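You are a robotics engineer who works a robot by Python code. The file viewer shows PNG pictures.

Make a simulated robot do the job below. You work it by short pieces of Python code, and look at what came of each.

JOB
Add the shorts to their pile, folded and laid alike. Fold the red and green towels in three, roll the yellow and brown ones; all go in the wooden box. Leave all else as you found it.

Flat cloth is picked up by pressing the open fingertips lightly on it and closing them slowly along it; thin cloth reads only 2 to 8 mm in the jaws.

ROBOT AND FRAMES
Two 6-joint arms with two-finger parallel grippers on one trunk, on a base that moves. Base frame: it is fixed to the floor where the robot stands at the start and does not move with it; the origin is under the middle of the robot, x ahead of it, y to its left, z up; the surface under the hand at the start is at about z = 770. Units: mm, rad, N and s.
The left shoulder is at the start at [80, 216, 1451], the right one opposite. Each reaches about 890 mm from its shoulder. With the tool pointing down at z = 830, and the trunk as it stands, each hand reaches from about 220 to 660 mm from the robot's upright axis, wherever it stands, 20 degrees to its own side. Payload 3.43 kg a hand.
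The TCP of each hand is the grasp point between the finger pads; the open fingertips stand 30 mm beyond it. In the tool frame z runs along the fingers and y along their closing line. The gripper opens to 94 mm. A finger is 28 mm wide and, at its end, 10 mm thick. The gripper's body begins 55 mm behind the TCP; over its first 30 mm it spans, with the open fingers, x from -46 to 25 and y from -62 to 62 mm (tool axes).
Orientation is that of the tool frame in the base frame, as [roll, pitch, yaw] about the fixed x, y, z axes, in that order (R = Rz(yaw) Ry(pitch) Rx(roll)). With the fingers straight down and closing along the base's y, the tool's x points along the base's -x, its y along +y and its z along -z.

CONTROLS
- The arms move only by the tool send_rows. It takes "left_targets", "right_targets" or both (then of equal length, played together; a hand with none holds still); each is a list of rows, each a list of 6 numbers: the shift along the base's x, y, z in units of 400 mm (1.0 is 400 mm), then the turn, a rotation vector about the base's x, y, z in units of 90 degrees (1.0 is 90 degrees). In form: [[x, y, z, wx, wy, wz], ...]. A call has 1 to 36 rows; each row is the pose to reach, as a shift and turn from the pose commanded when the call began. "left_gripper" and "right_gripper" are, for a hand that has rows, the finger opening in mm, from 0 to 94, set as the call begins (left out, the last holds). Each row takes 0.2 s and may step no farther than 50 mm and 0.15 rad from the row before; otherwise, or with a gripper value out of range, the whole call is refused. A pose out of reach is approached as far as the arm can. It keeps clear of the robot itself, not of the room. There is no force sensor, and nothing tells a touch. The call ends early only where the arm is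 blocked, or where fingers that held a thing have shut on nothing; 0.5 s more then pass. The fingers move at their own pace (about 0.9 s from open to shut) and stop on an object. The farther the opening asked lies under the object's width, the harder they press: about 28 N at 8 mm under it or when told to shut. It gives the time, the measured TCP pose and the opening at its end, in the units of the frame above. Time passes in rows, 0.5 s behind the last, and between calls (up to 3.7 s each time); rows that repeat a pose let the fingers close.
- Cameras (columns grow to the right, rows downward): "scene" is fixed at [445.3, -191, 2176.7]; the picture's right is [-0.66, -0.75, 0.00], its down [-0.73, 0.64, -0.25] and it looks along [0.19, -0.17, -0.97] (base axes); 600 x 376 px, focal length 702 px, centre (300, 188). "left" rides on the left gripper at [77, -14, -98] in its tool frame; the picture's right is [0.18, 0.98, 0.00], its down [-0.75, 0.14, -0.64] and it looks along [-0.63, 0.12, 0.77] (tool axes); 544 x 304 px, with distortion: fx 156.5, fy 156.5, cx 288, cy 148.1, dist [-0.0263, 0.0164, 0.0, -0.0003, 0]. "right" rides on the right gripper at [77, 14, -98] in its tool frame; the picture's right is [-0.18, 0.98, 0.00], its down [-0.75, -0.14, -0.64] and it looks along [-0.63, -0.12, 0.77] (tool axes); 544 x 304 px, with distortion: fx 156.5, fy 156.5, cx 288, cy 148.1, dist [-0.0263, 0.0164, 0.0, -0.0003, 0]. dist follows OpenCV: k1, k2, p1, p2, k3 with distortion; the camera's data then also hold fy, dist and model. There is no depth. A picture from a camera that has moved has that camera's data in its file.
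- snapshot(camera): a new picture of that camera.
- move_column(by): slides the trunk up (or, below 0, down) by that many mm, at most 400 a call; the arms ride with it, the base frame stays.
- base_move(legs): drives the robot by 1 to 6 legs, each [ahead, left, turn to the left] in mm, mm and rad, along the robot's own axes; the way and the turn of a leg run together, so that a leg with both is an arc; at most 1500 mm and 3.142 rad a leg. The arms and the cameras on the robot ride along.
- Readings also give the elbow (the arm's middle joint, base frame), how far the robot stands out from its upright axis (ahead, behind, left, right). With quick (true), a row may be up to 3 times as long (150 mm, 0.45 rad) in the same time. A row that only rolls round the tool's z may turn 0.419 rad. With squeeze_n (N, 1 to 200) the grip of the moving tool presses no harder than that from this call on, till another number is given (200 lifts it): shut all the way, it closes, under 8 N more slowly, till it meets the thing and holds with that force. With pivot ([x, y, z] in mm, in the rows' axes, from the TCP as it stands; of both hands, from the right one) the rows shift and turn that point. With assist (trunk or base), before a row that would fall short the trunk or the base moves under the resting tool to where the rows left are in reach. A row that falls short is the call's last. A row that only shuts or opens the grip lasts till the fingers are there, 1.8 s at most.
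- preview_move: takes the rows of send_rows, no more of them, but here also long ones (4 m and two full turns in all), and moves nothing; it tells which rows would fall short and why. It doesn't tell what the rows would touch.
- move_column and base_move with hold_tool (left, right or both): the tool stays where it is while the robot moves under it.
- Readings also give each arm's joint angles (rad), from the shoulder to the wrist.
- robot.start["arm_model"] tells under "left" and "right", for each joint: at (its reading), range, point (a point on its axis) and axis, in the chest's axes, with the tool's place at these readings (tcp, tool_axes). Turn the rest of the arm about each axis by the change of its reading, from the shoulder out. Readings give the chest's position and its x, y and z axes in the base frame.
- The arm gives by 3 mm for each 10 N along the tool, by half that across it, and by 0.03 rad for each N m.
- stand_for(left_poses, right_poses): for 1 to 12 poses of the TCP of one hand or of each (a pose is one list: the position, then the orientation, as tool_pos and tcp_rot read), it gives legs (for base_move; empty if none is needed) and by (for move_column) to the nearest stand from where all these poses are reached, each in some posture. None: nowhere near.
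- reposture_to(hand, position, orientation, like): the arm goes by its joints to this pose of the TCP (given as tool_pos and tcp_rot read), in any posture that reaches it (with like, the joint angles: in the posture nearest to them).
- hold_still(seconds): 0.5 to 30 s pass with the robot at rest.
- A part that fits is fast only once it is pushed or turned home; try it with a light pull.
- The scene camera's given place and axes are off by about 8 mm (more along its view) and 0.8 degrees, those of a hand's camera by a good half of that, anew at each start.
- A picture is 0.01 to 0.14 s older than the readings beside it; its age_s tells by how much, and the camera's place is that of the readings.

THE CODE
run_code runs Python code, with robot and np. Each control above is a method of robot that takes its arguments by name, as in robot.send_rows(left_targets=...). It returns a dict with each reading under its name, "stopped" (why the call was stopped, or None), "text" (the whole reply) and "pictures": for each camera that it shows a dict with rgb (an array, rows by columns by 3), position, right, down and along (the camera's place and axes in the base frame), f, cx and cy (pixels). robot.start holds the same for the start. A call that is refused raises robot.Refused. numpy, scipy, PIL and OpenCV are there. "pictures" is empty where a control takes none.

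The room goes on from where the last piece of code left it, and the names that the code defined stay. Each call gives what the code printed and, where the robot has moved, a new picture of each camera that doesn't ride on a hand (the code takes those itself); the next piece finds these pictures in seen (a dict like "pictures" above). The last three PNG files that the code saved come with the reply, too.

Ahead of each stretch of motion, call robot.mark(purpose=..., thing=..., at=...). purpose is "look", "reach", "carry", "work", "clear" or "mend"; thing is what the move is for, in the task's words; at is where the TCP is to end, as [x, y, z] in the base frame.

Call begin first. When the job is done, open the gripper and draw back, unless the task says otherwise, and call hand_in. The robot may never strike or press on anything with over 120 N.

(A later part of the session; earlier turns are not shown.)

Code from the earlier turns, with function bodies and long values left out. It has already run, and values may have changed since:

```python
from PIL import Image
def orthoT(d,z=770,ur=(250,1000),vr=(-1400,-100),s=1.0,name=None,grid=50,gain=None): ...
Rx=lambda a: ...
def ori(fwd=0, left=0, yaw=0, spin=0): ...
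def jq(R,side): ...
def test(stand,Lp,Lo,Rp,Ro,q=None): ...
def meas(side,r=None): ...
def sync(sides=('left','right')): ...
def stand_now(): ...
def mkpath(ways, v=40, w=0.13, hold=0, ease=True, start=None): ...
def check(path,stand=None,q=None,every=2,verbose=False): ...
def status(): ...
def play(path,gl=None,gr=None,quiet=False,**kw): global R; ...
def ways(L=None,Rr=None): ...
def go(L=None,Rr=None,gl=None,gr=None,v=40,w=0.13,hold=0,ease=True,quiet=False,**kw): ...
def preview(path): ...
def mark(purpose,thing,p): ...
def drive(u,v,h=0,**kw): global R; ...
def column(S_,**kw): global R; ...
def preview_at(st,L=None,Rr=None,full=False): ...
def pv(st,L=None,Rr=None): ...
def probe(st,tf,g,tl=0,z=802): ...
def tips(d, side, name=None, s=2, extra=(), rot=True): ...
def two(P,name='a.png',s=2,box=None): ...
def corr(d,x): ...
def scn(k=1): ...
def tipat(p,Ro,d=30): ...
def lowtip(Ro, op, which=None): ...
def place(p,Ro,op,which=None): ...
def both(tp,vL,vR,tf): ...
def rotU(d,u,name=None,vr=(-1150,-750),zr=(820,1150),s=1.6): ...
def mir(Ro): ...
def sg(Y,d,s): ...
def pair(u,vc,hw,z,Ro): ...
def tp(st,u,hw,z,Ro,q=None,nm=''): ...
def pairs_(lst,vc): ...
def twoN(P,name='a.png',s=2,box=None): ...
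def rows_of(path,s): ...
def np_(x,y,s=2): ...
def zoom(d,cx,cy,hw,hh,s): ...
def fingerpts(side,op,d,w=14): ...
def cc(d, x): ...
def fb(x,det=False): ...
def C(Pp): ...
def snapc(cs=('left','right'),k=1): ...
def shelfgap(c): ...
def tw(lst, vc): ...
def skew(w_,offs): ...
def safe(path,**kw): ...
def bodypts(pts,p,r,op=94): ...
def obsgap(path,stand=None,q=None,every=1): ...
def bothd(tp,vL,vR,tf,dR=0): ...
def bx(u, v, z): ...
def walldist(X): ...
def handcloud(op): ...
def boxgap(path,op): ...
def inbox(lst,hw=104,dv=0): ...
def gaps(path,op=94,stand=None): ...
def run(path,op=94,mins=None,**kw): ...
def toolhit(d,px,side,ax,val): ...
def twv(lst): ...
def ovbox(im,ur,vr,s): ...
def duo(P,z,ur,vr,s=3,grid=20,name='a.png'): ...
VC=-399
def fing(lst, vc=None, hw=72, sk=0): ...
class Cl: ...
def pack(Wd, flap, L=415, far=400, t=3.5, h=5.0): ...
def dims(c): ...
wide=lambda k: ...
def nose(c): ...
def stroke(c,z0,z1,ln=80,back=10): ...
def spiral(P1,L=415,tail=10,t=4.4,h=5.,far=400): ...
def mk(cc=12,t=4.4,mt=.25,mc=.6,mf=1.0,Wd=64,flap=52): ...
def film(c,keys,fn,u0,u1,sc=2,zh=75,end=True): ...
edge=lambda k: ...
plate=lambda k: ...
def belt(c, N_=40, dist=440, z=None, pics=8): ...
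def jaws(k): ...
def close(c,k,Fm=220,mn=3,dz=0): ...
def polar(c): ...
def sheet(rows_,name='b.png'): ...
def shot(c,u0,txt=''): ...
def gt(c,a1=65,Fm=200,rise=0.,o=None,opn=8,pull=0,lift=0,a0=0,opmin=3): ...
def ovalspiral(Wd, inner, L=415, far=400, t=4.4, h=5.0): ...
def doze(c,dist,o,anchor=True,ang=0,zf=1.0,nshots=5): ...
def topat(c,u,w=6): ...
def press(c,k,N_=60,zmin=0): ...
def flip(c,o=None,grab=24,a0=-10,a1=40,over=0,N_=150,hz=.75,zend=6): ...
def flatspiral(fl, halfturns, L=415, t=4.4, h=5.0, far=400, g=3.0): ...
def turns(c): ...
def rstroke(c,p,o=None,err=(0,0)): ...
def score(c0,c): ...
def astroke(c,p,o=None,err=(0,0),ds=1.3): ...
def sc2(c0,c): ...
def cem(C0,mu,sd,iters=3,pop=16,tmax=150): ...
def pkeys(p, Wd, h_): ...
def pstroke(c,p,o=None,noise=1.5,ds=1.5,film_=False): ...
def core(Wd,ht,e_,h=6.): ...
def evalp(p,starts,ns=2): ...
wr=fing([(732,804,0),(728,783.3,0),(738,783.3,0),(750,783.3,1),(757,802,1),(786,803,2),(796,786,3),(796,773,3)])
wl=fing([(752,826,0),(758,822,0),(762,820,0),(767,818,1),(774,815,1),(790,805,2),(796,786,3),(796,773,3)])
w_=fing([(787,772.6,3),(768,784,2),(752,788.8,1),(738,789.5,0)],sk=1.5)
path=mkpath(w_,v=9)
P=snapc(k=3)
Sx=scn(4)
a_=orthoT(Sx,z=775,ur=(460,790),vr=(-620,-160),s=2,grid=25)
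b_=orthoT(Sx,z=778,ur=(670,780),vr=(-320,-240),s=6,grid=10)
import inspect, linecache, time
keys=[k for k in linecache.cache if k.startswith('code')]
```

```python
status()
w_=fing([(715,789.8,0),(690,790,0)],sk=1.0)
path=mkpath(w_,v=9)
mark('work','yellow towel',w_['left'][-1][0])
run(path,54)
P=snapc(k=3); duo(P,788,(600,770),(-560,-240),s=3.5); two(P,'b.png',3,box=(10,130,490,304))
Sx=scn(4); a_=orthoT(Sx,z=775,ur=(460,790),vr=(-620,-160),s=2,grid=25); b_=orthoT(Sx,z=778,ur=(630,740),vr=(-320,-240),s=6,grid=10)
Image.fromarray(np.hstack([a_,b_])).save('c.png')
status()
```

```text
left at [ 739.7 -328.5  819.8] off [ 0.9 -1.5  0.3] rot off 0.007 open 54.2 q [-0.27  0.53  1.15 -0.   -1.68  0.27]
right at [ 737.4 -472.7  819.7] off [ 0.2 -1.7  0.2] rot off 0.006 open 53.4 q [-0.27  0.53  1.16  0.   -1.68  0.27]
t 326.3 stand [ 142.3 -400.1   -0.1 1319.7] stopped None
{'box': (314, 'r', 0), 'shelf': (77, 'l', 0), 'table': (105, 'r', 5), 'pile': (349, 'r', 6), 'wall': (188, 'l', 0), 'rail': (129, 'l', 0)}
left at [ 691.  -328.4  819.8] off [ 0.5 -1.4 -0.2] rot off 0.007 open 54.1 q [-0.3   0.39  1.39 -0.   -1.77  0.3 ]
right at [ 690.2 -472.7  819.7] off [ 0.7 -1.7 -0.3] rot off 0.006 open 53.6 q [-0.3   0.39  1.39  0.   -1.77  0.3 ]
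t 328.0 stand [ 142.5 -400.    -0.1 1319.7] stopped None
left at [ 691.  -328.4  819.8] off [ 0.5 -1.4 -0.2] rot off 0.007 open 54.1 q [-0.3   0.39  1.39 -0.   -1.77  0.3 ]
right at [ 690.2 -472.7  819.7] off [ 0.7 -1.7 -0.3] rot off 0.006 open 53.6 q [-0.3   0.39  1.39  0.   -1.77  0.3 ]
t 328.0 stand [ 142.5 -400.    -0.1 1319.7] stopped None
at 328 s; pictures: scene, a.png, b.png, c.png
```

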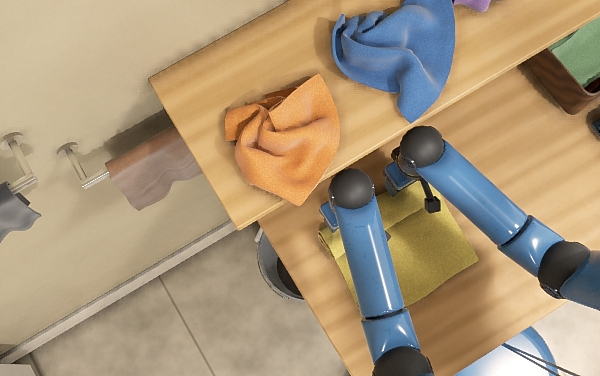

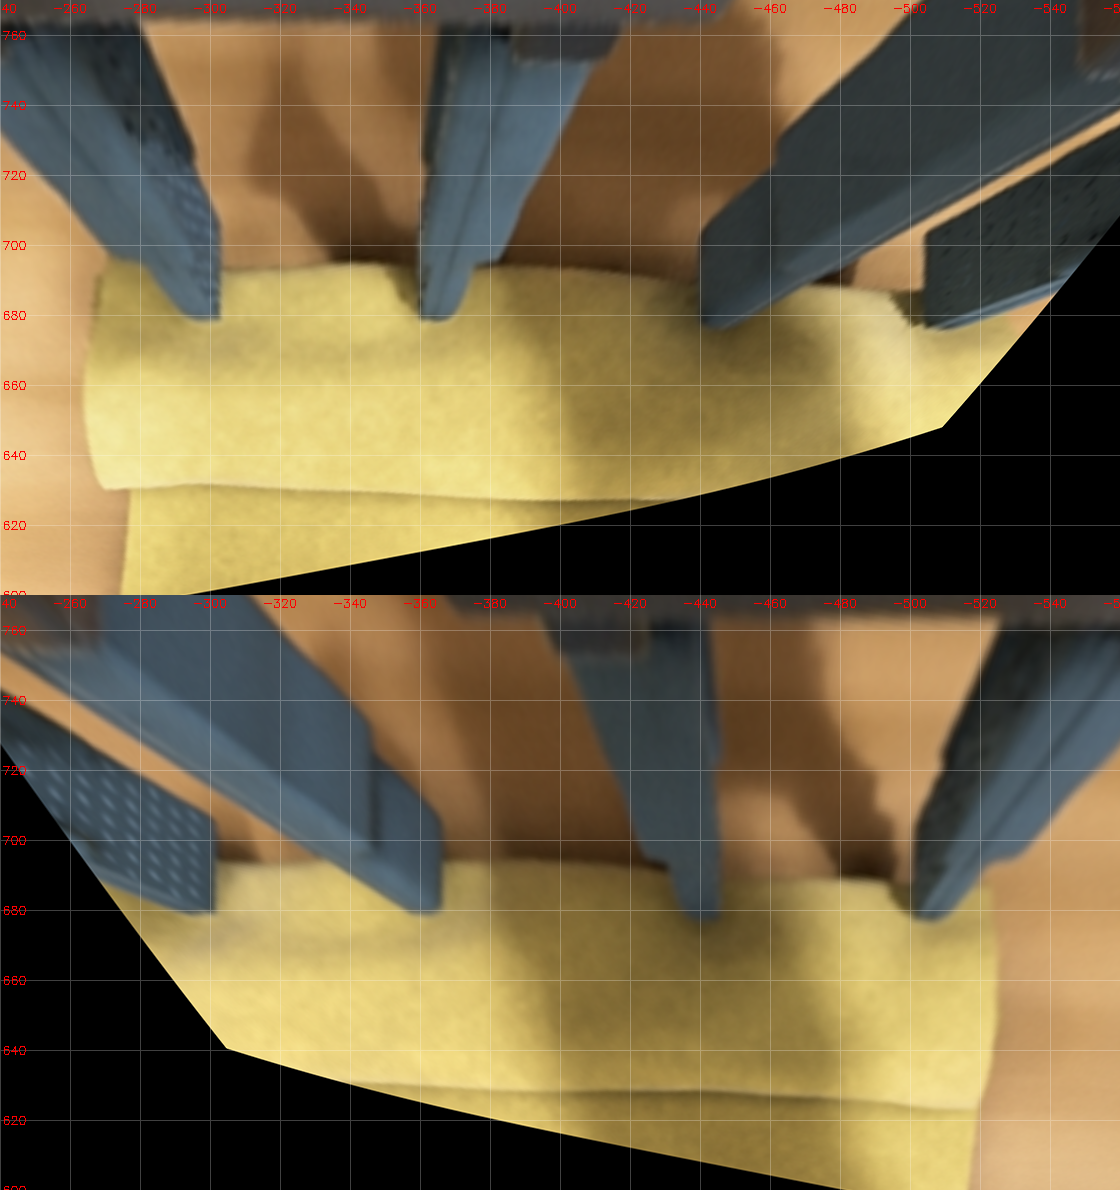

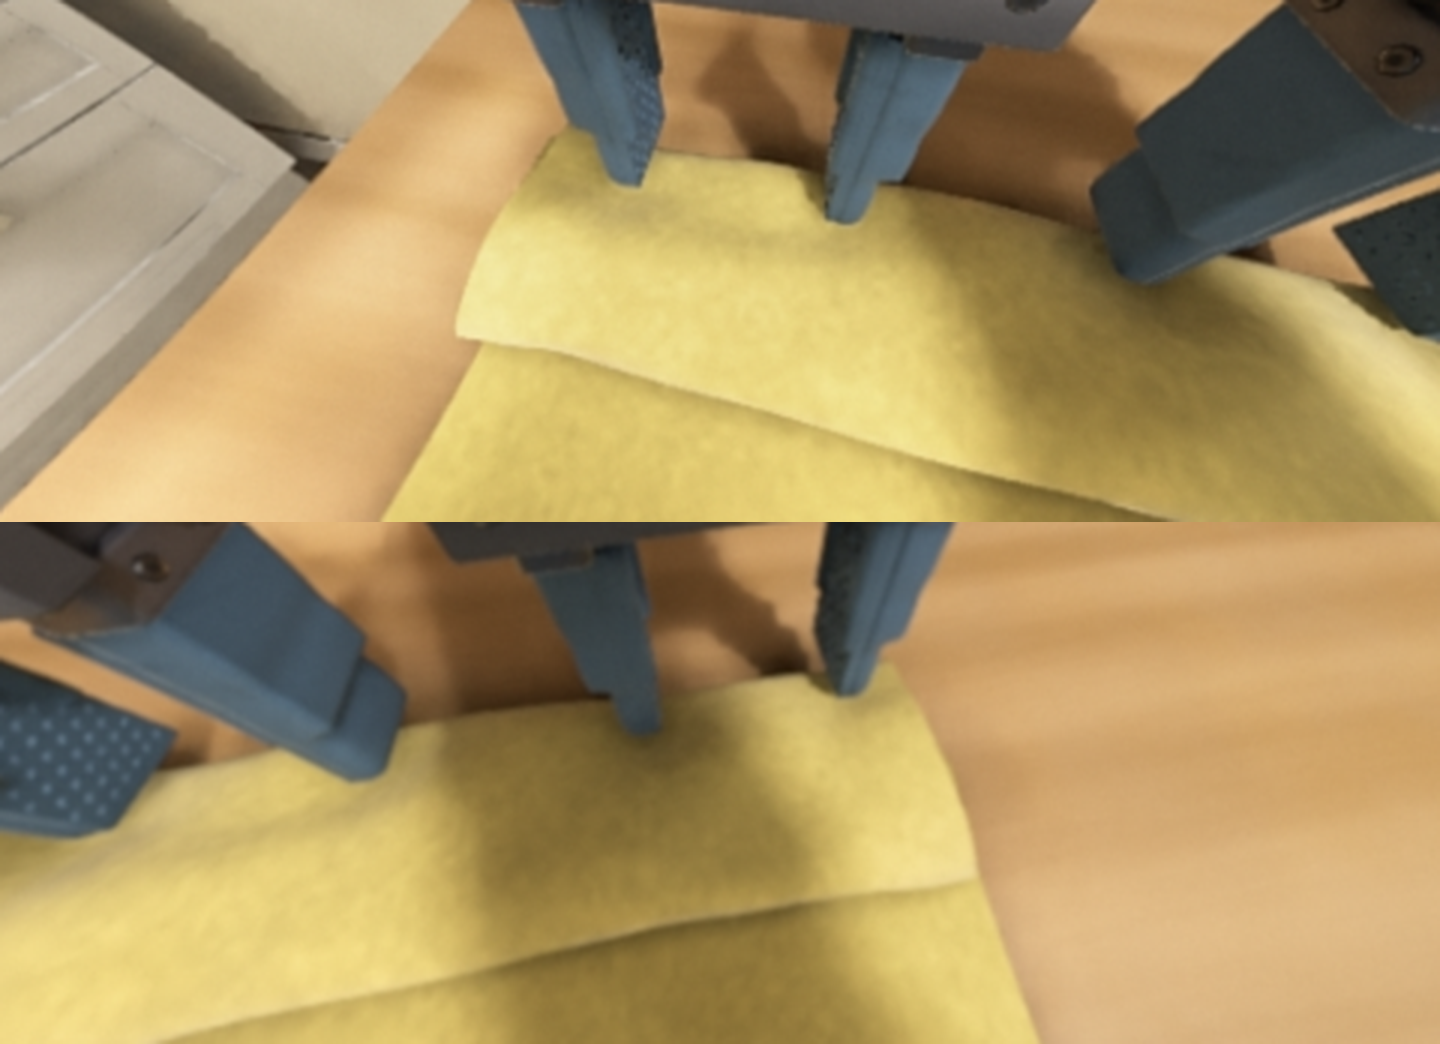

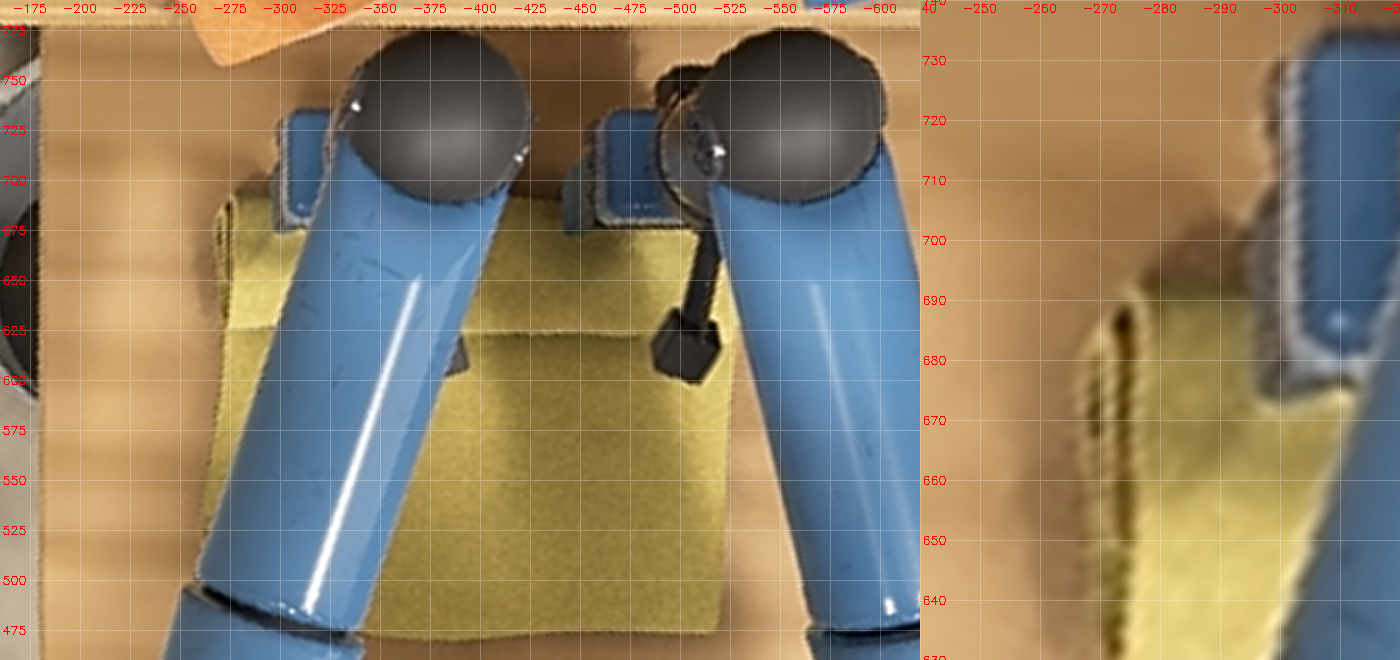

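```python
w_=fing([(686,803,0),(703,806,1),(716,798,2)],sk=4)
path=mkpath(w_,v=16)
mark('work','yellow towel',w_['left'][-1][0])
run(path,54)
P=snapc(k=3); duo(P,788,(600,770),(-560,-240),s=3.5); two(P,'b.png',3,box=(10,130,490,304))
Sx=scn(4); a_=orthoT(Sx,z=775,ur=(440,770),vr=(-620,-160),s=2,grid=25); b_=orthoT(Sx,z=778,ur=(610,720),vr=(-320,-240),s=6,grid=10)
Image.fromarray(np.hstack([a_,b_])).save('c.png')
```

```text
{'box': (316, 'r', 4), 'shelf': (61, 'l', 2), 'table': (112, 'l', 4), 'pile': (349, 'r', 0), 'wall': (207, 'l', 4), 'rail': (148, 'l', 4)}
left at [ 717.7 -328.1  828.3] off [ 0.7 -1.1  0.3] rot off 0.004 open 54.2 q [-0.29  0.45  1.32 -0.01 -1.73  0.29]
right at [ 713.1 -471.9  827.7] off [ 0.1 -0.9 -0.3] rot off 0.006 open 53.6 q [-0.29  0.44  1.33 -0.01 -1.74  0.29]
t 329.5 stand [ 142.6 -399.9   -0.1 1319.7] stopped None
at 329 s; pictures: scene, a.png, b.png, c.png
```

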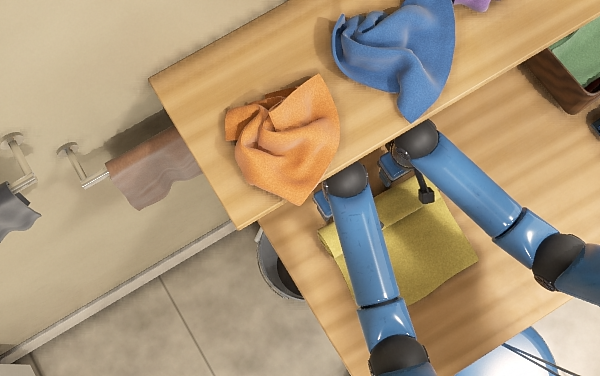

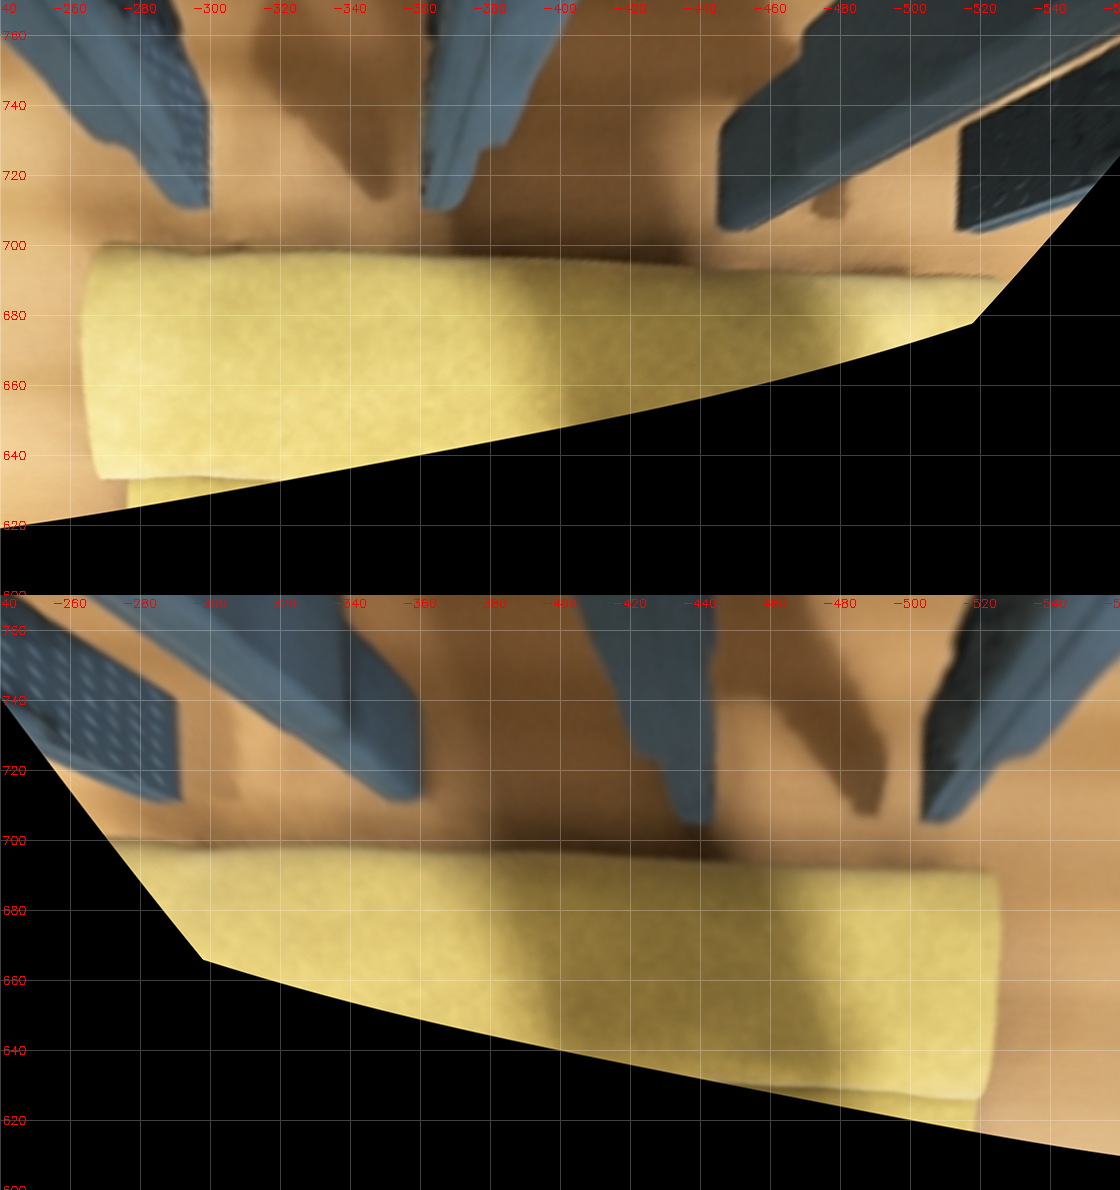

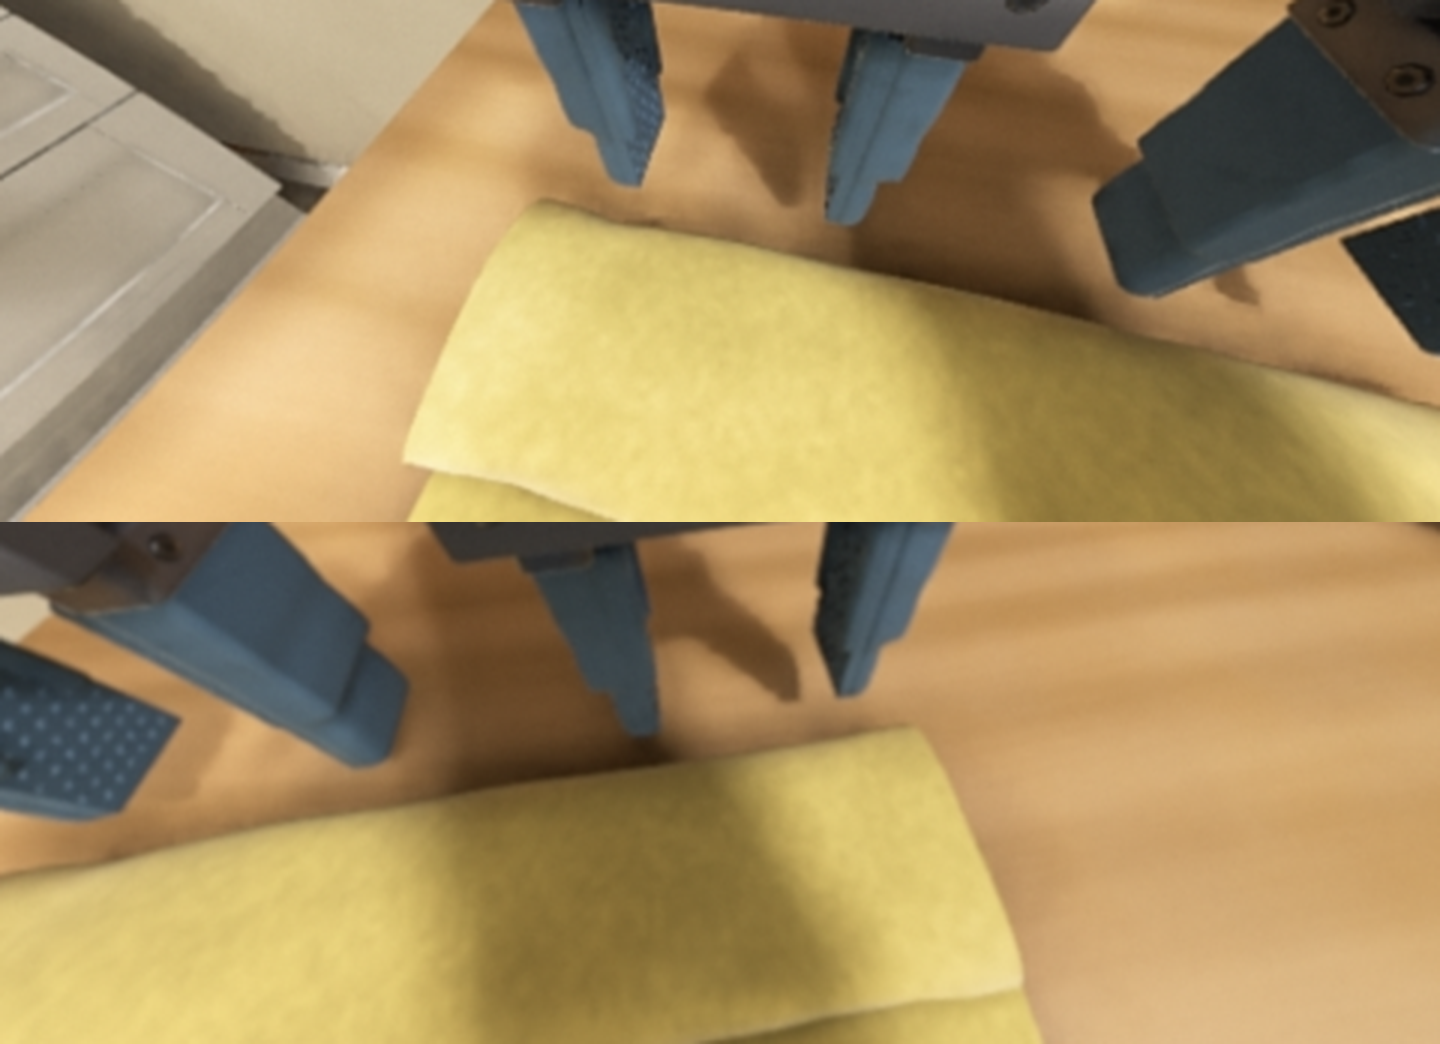

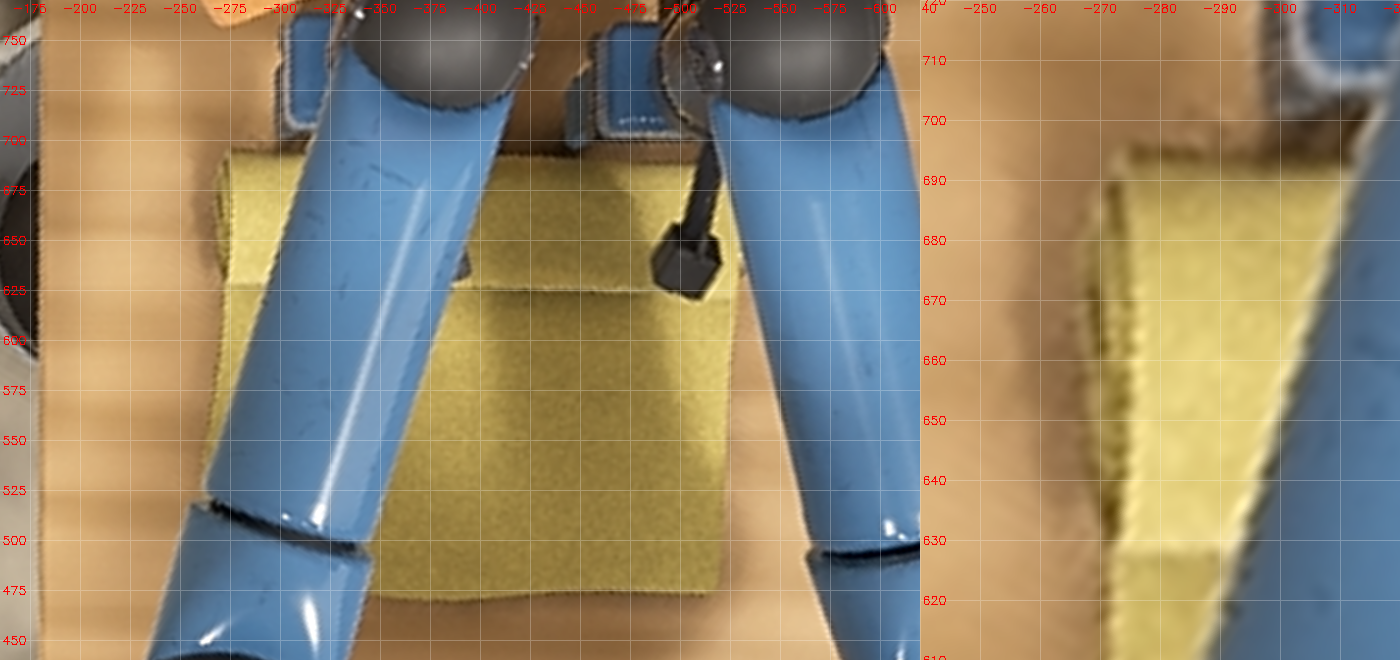

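```python
def fing2(lst,vc=None,hw=72):
    vc=VC if vc is None else vc
    return ways([(tipat((u+sk/2,vc+hw,z),ori(fwd=t)),ori(fwd=t)) for u,z,t,sk in lst],[(tipat((u-sk/2,vc-hw,z),ori(fwd=t)),ori(fwd=t)) for u,z,t,sk in lst])
def look(u0,u1,z=790,ut=(420,750)):
    global P,Sx
    P=snapc(k=3); duo(P,z,(u0,u1),(-560,-240),s=3.5)
    Sx=scn(4); um=(u0+u1)//2
    a_=orthoT(Sx,z=775,ur=ut,vr=(-620,-160),s=2,grid=25); b_=orthoT(Sx,z=778,ur=(um-55,um+55),vr=(-320,-240),s=6,grid=10)
    Image.fromarray(np.hstack([a_,b_])).save('c.png')
w_=fing2([(717,781,3,4.5),(715,773,3,4.5),(707,773,3,4.5),(688,786,2,3.5),(670,792.5,1,2.5),(650,794.5,0,1.5)])
path=mkpath(w_,v=9)
mark('work','yellow towel',w_['left'][-1][0])
run(path,54)
look(560,730)
```

```text
{'box': (316, 'r', 3), 'shelf': (74, 'r', 0), 'table': (87, 'r', 3), 'pile': (345, 'r', 11), 'wall': (207, 'l', 0), 'rail': (150, 'l', 0)}
left at [ 651.  -328.3  824.9] off [ 0.3 -1.3  0.4] rot off 0.008 open 54.2 q [-0.32  0.28  1.56  0.   -1.83  0.33]
right at [ 649.4 -472.6  824.3] off [ 0.2 -1.6 -0.2] rot off 0.006 open 53.6 q [-0.32  0.27  1.57  0.   -1.83  0.33]
t 332.4 stand [ 142.5 -399.9   -0.1 1319.7] stopped None
at 332 s; pictures: scene, a.png, c.png
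```

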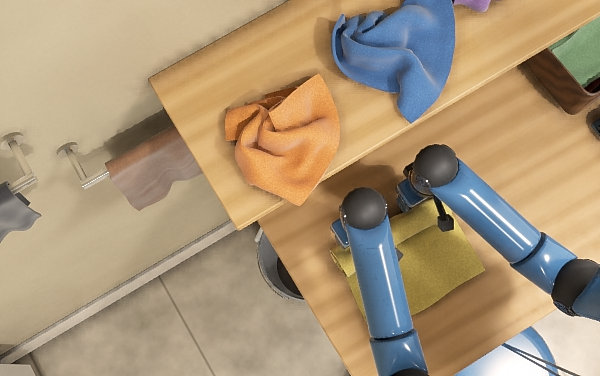

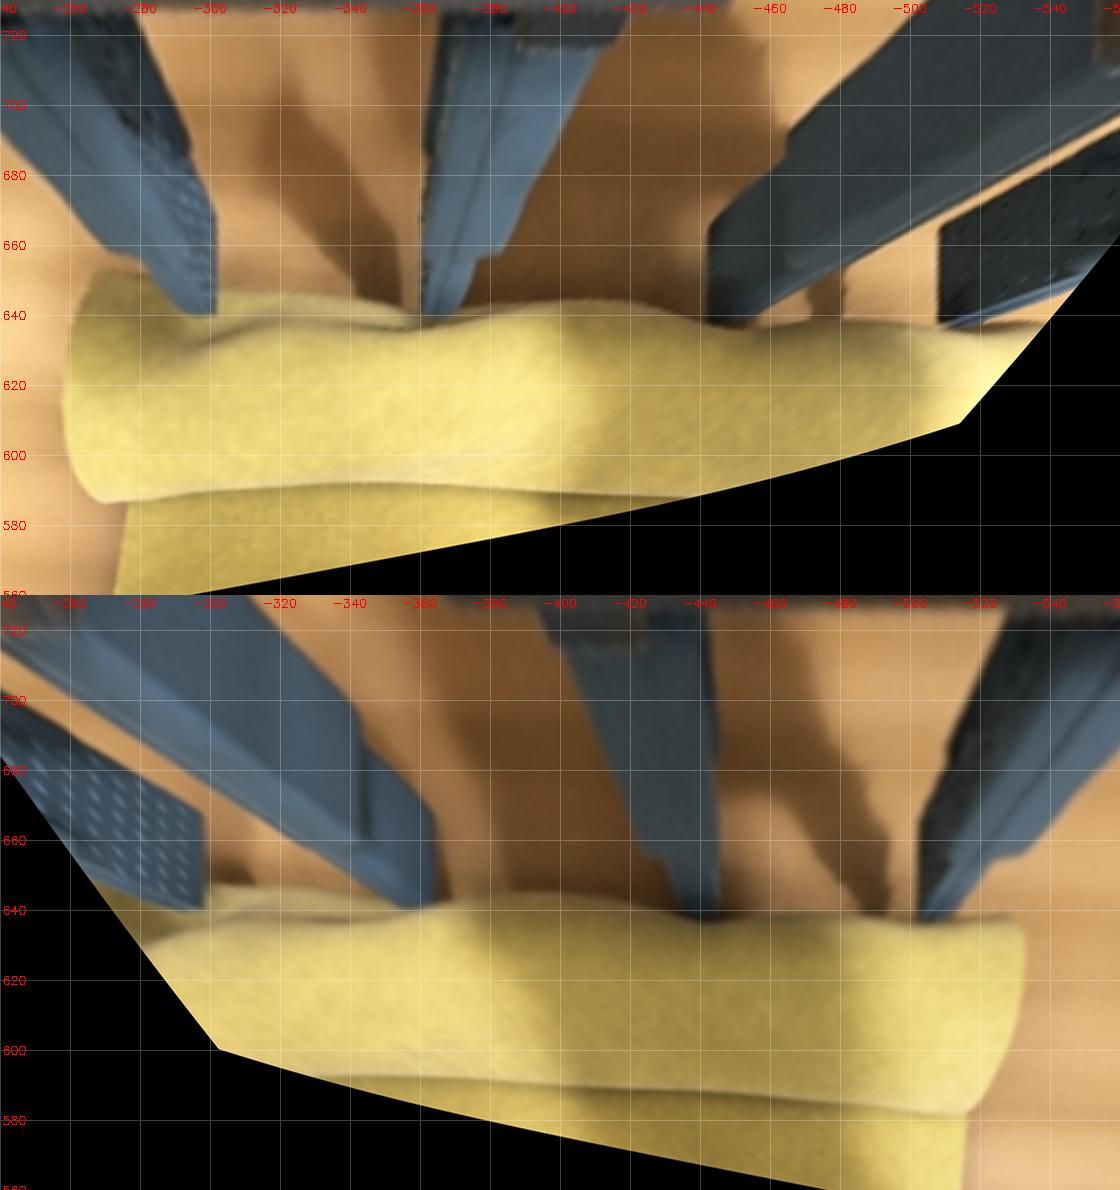

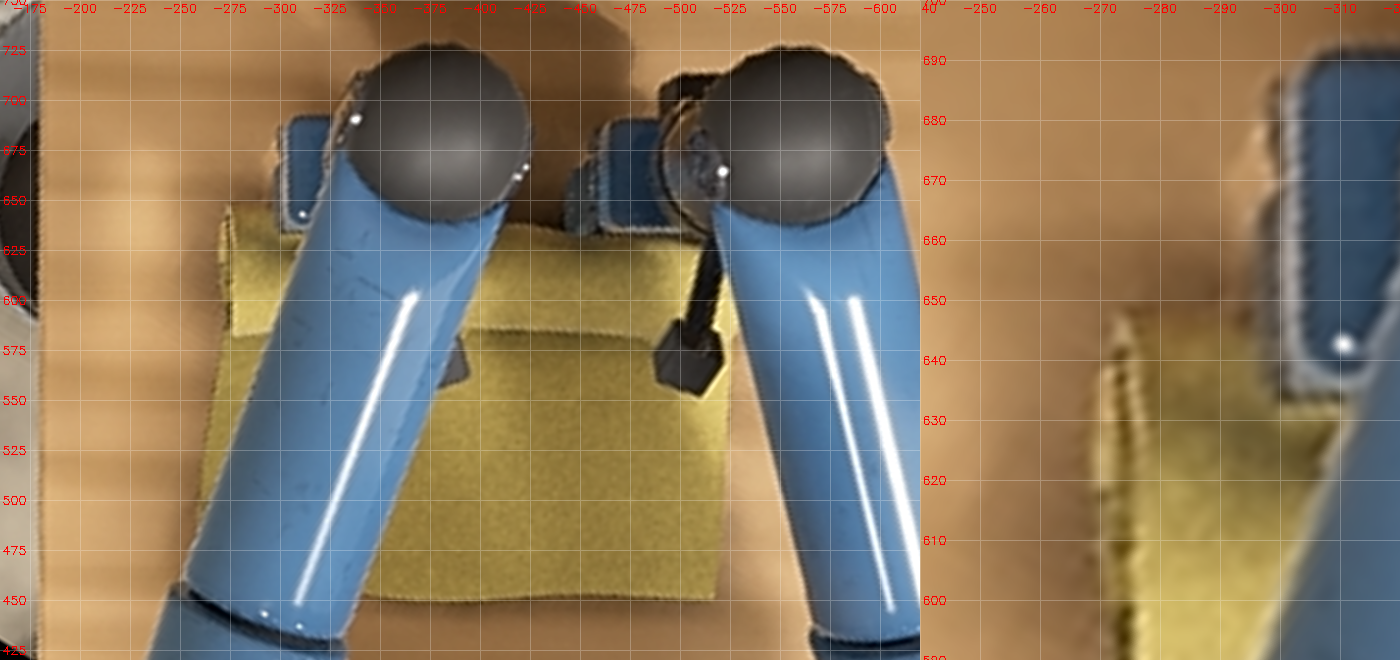

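```python
w_=fing2([(636,799.5,0,1.5),(620,802,0,1.5),(604,802.5,0,1.5)])
path=mkpath(w_,v=9)
mark('work','yellow towel',w_['left'][-1][0])
run(path,54)
look(520,690,z=795,ut=(380,710))
```

```text
{'box': (319, 'r', 0), 'shelf': (77, 'l', 0), 'table': (111, 'l', 0), 'pile': (345, 'r', 0), 'wall': (275, 'l', 0), 'rail': (209, 'l', 0)}
left at [ 605.4 -328.4  832.3] off [ 0.7 -1.4 -0.2] rot off 0.007 open 54.2 q [-0.36  0.16  1.74  0.   -1.9   0.36]
right at [ 603.  -472.3  832.3] off [-0.2 -1.3 -0.2] rot off 0.006 open 53.6 q [-0.36  0.16  1.75  0.   -1.9   0.36]
t 334.3 stand [ 142.6 -400.    -0.1 1319.7] stopped None
at 334 s; pictures: scene, a.png, c.png
```

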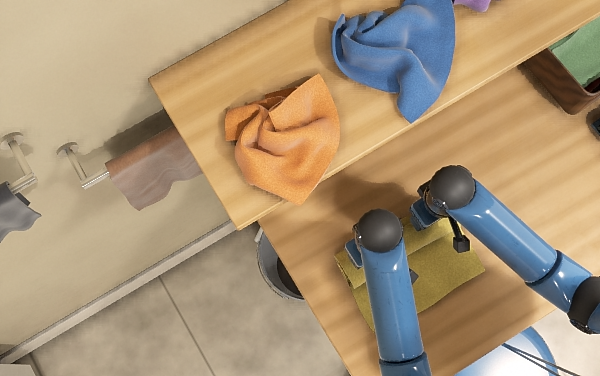

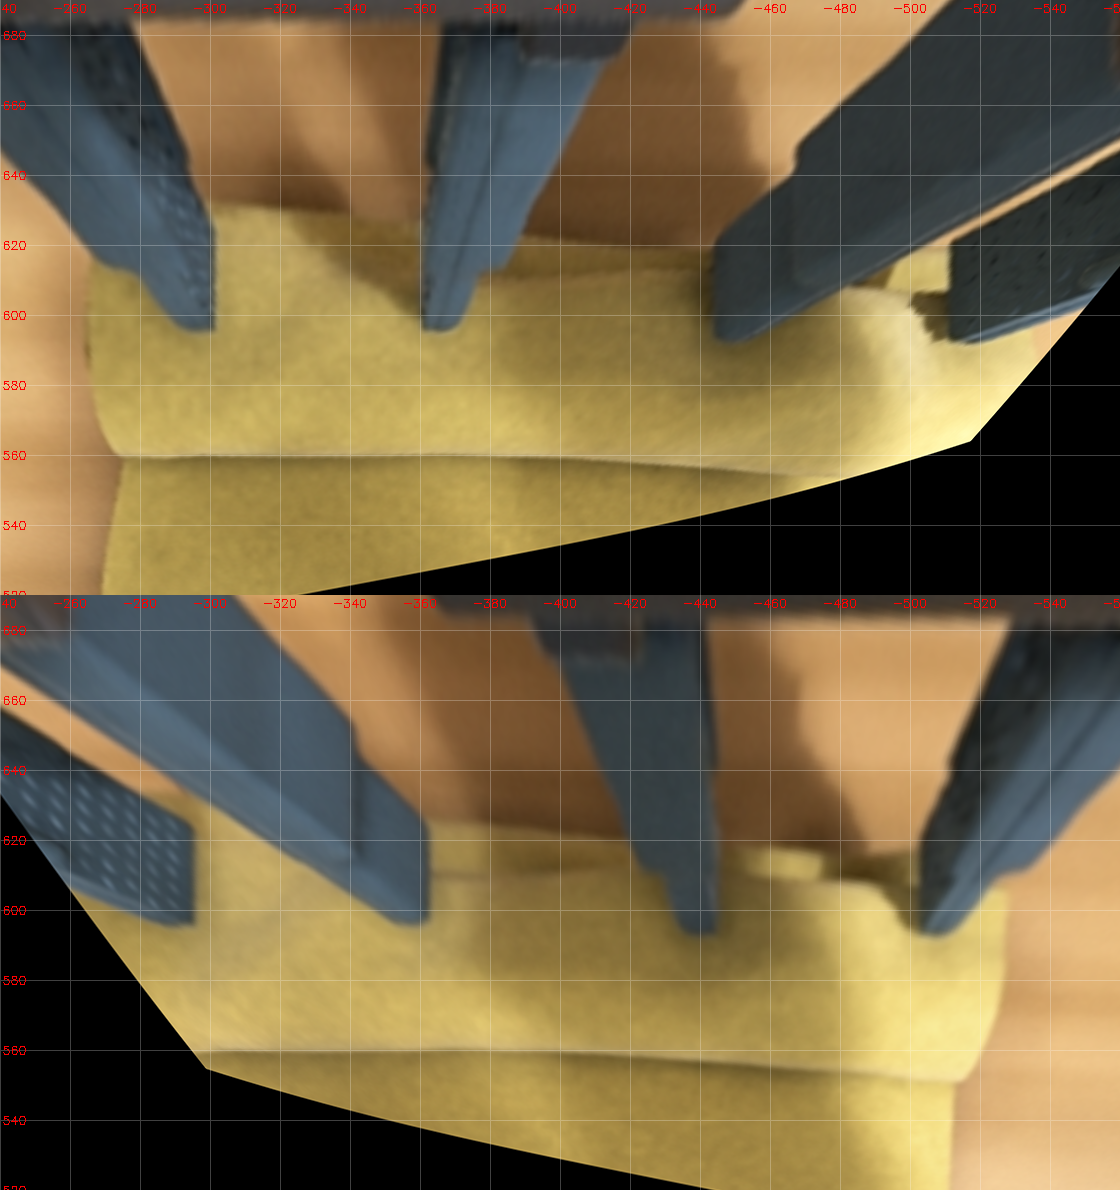

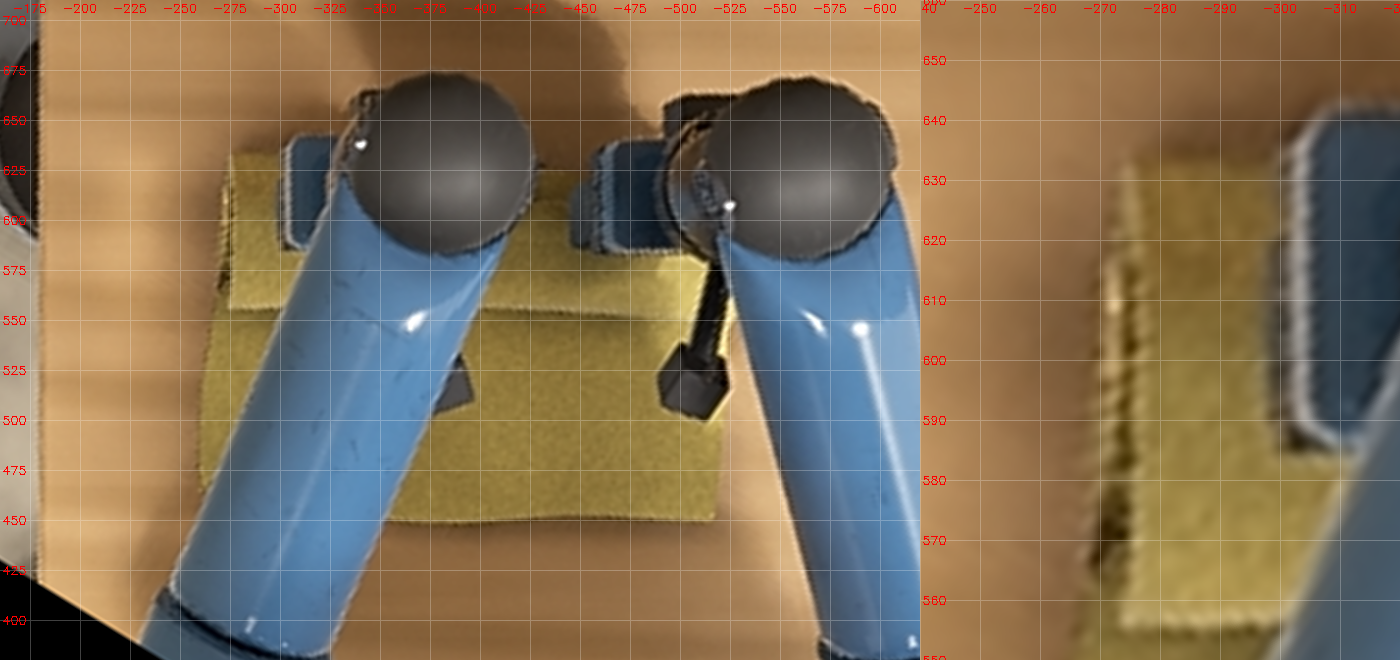

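```python
w_=fing2([(596,799.5,0,1),(580,799,0,0),(562,799,0,-1)])
path=mkpath(w_,v=9)
mark('work','yellow towel',w_['left'][-1][0])
run(path,54)
look(490,660,z=795,ut=(380,710))
```

```text
{'box': (321, 'r', 0), 'shelf': (95, 'l', 0), 'table': (114, 'l', 1), 'pile': (345, 'r', 3), 'wall': (321, 'l', 0), 'rail': (253, 'l', 0)}
left at [ 561.4 -327.9  829.3] off [-0.1 -0.9  0.3] rot off 0.007 open 54.2 q [-0.4   0.05  1.87  0.   -1.92  0.4 ]
right at [ 562.  -472.7  828.6] off [-0.5 -1.7 -0.4] rot off 0.006 open 53.6 q [-0.4   0.05  1.87  0.   -1.92  0.4 ]
t 336.1 stand [ 142.4 -400.    -0.1 1319.7] stopped None
at 336 s; pictures: scene, a.png, c.png
```

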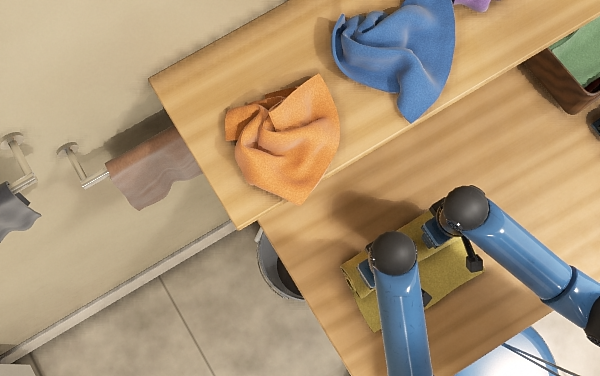

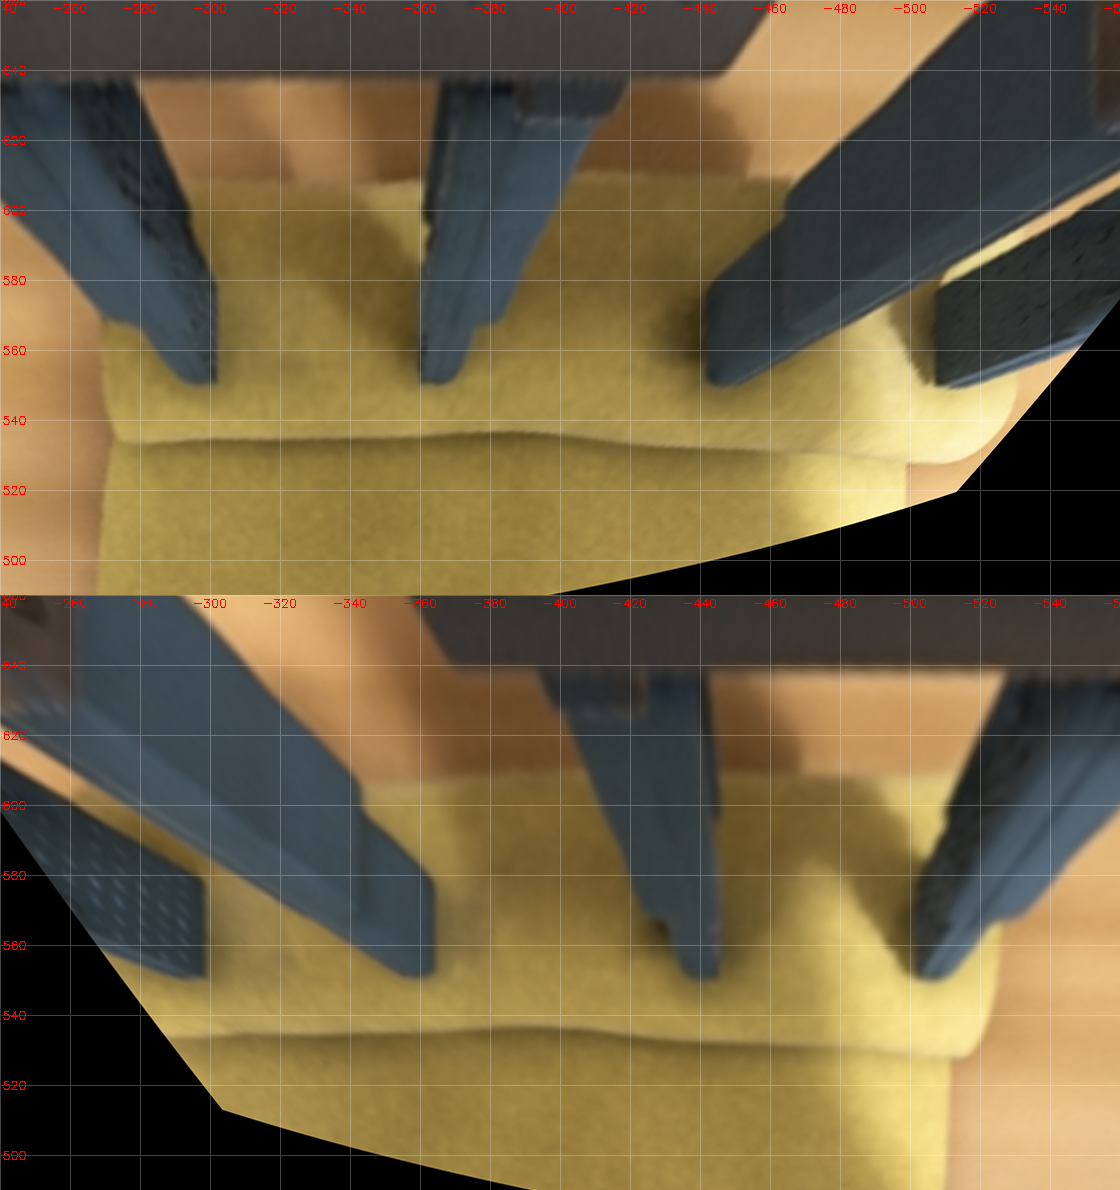

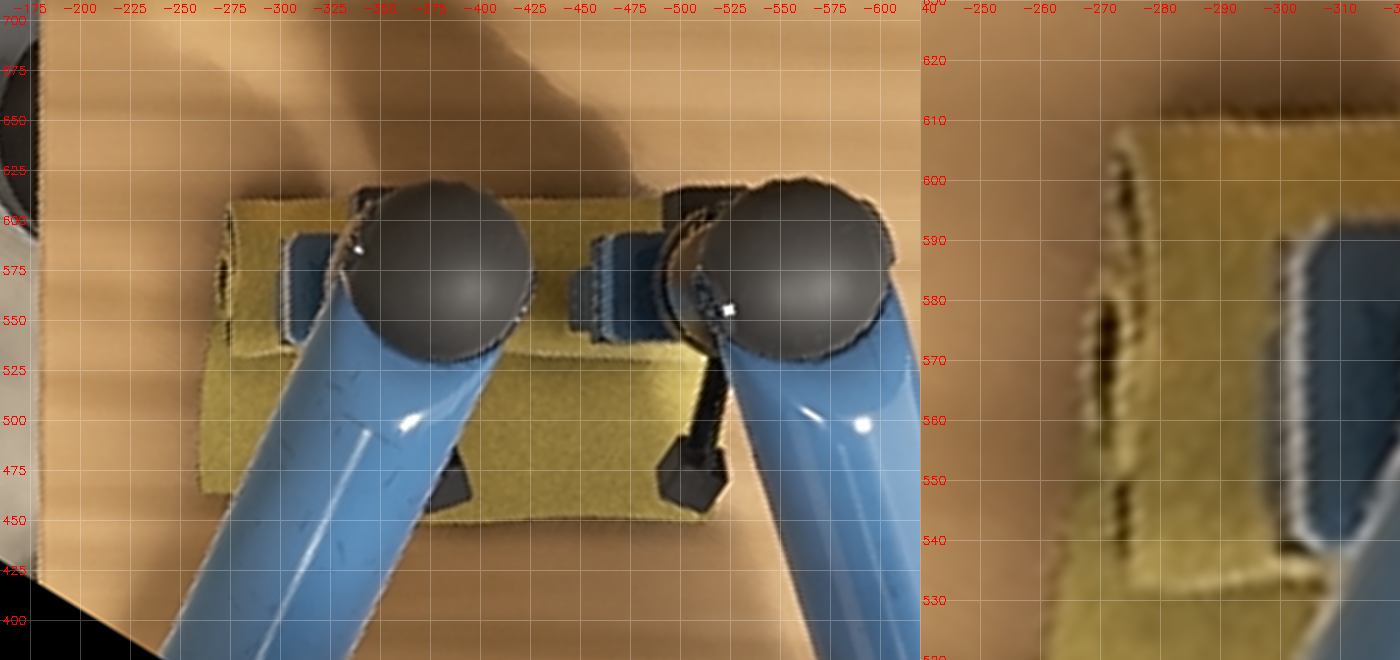

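```python
w_=fing2([(546,798.5,0,-1),(530,798,0,-1),(526,812,0,-1),(545,818,0,0),(566,814,0,0)])
path=mkpath(w_,v=11); check(path)
mark('work','yellow towel',w_['left'][-1][0])
run(path,54)
look(470,640,z=795,ut=(380,710)); two(P,'b.png',3,box=(10,130,490,304))
```

```text
rows 10 {'e': 0.0, 'm': 0.02, 'gap': -2.0, 'shelf': 105.53, 'dq': 0.03, 'low': 901.11} end q [-0.39  0.08  1.89  0.   -1.96  0.39] [-0.4   0.08  1.88  0.   -1.96  0.4 ]
{'box': (324, 'r', 9), 'shelf': (110, 'r', 9), 'table': (113, 'l', 2), 'pile': (345, 'r', 0), 'wall': (356, 'l', 9), 'rail': (285, 'r', 9)}
left at [ 566.4 -328.3  843.7] off [ 0.4 -1.3 -0.3] rot off 0.006 open 54.2 q [-0.39  0.08  1.89  0.   -1.96  0.4 ]
right at [ 566.1 -473.2  844. ] off [ 0.1 -2.2  0. ] rot off 0.006 open 53.6 q [-0.39  0.08  1.89  0.   -1.96  0.4 ]
t 338.5 stand [ 142.7 -399.9   -0.1 1319.7] stopped None
at 339 s; pictures: scene, a.png, c.png, b.png
```

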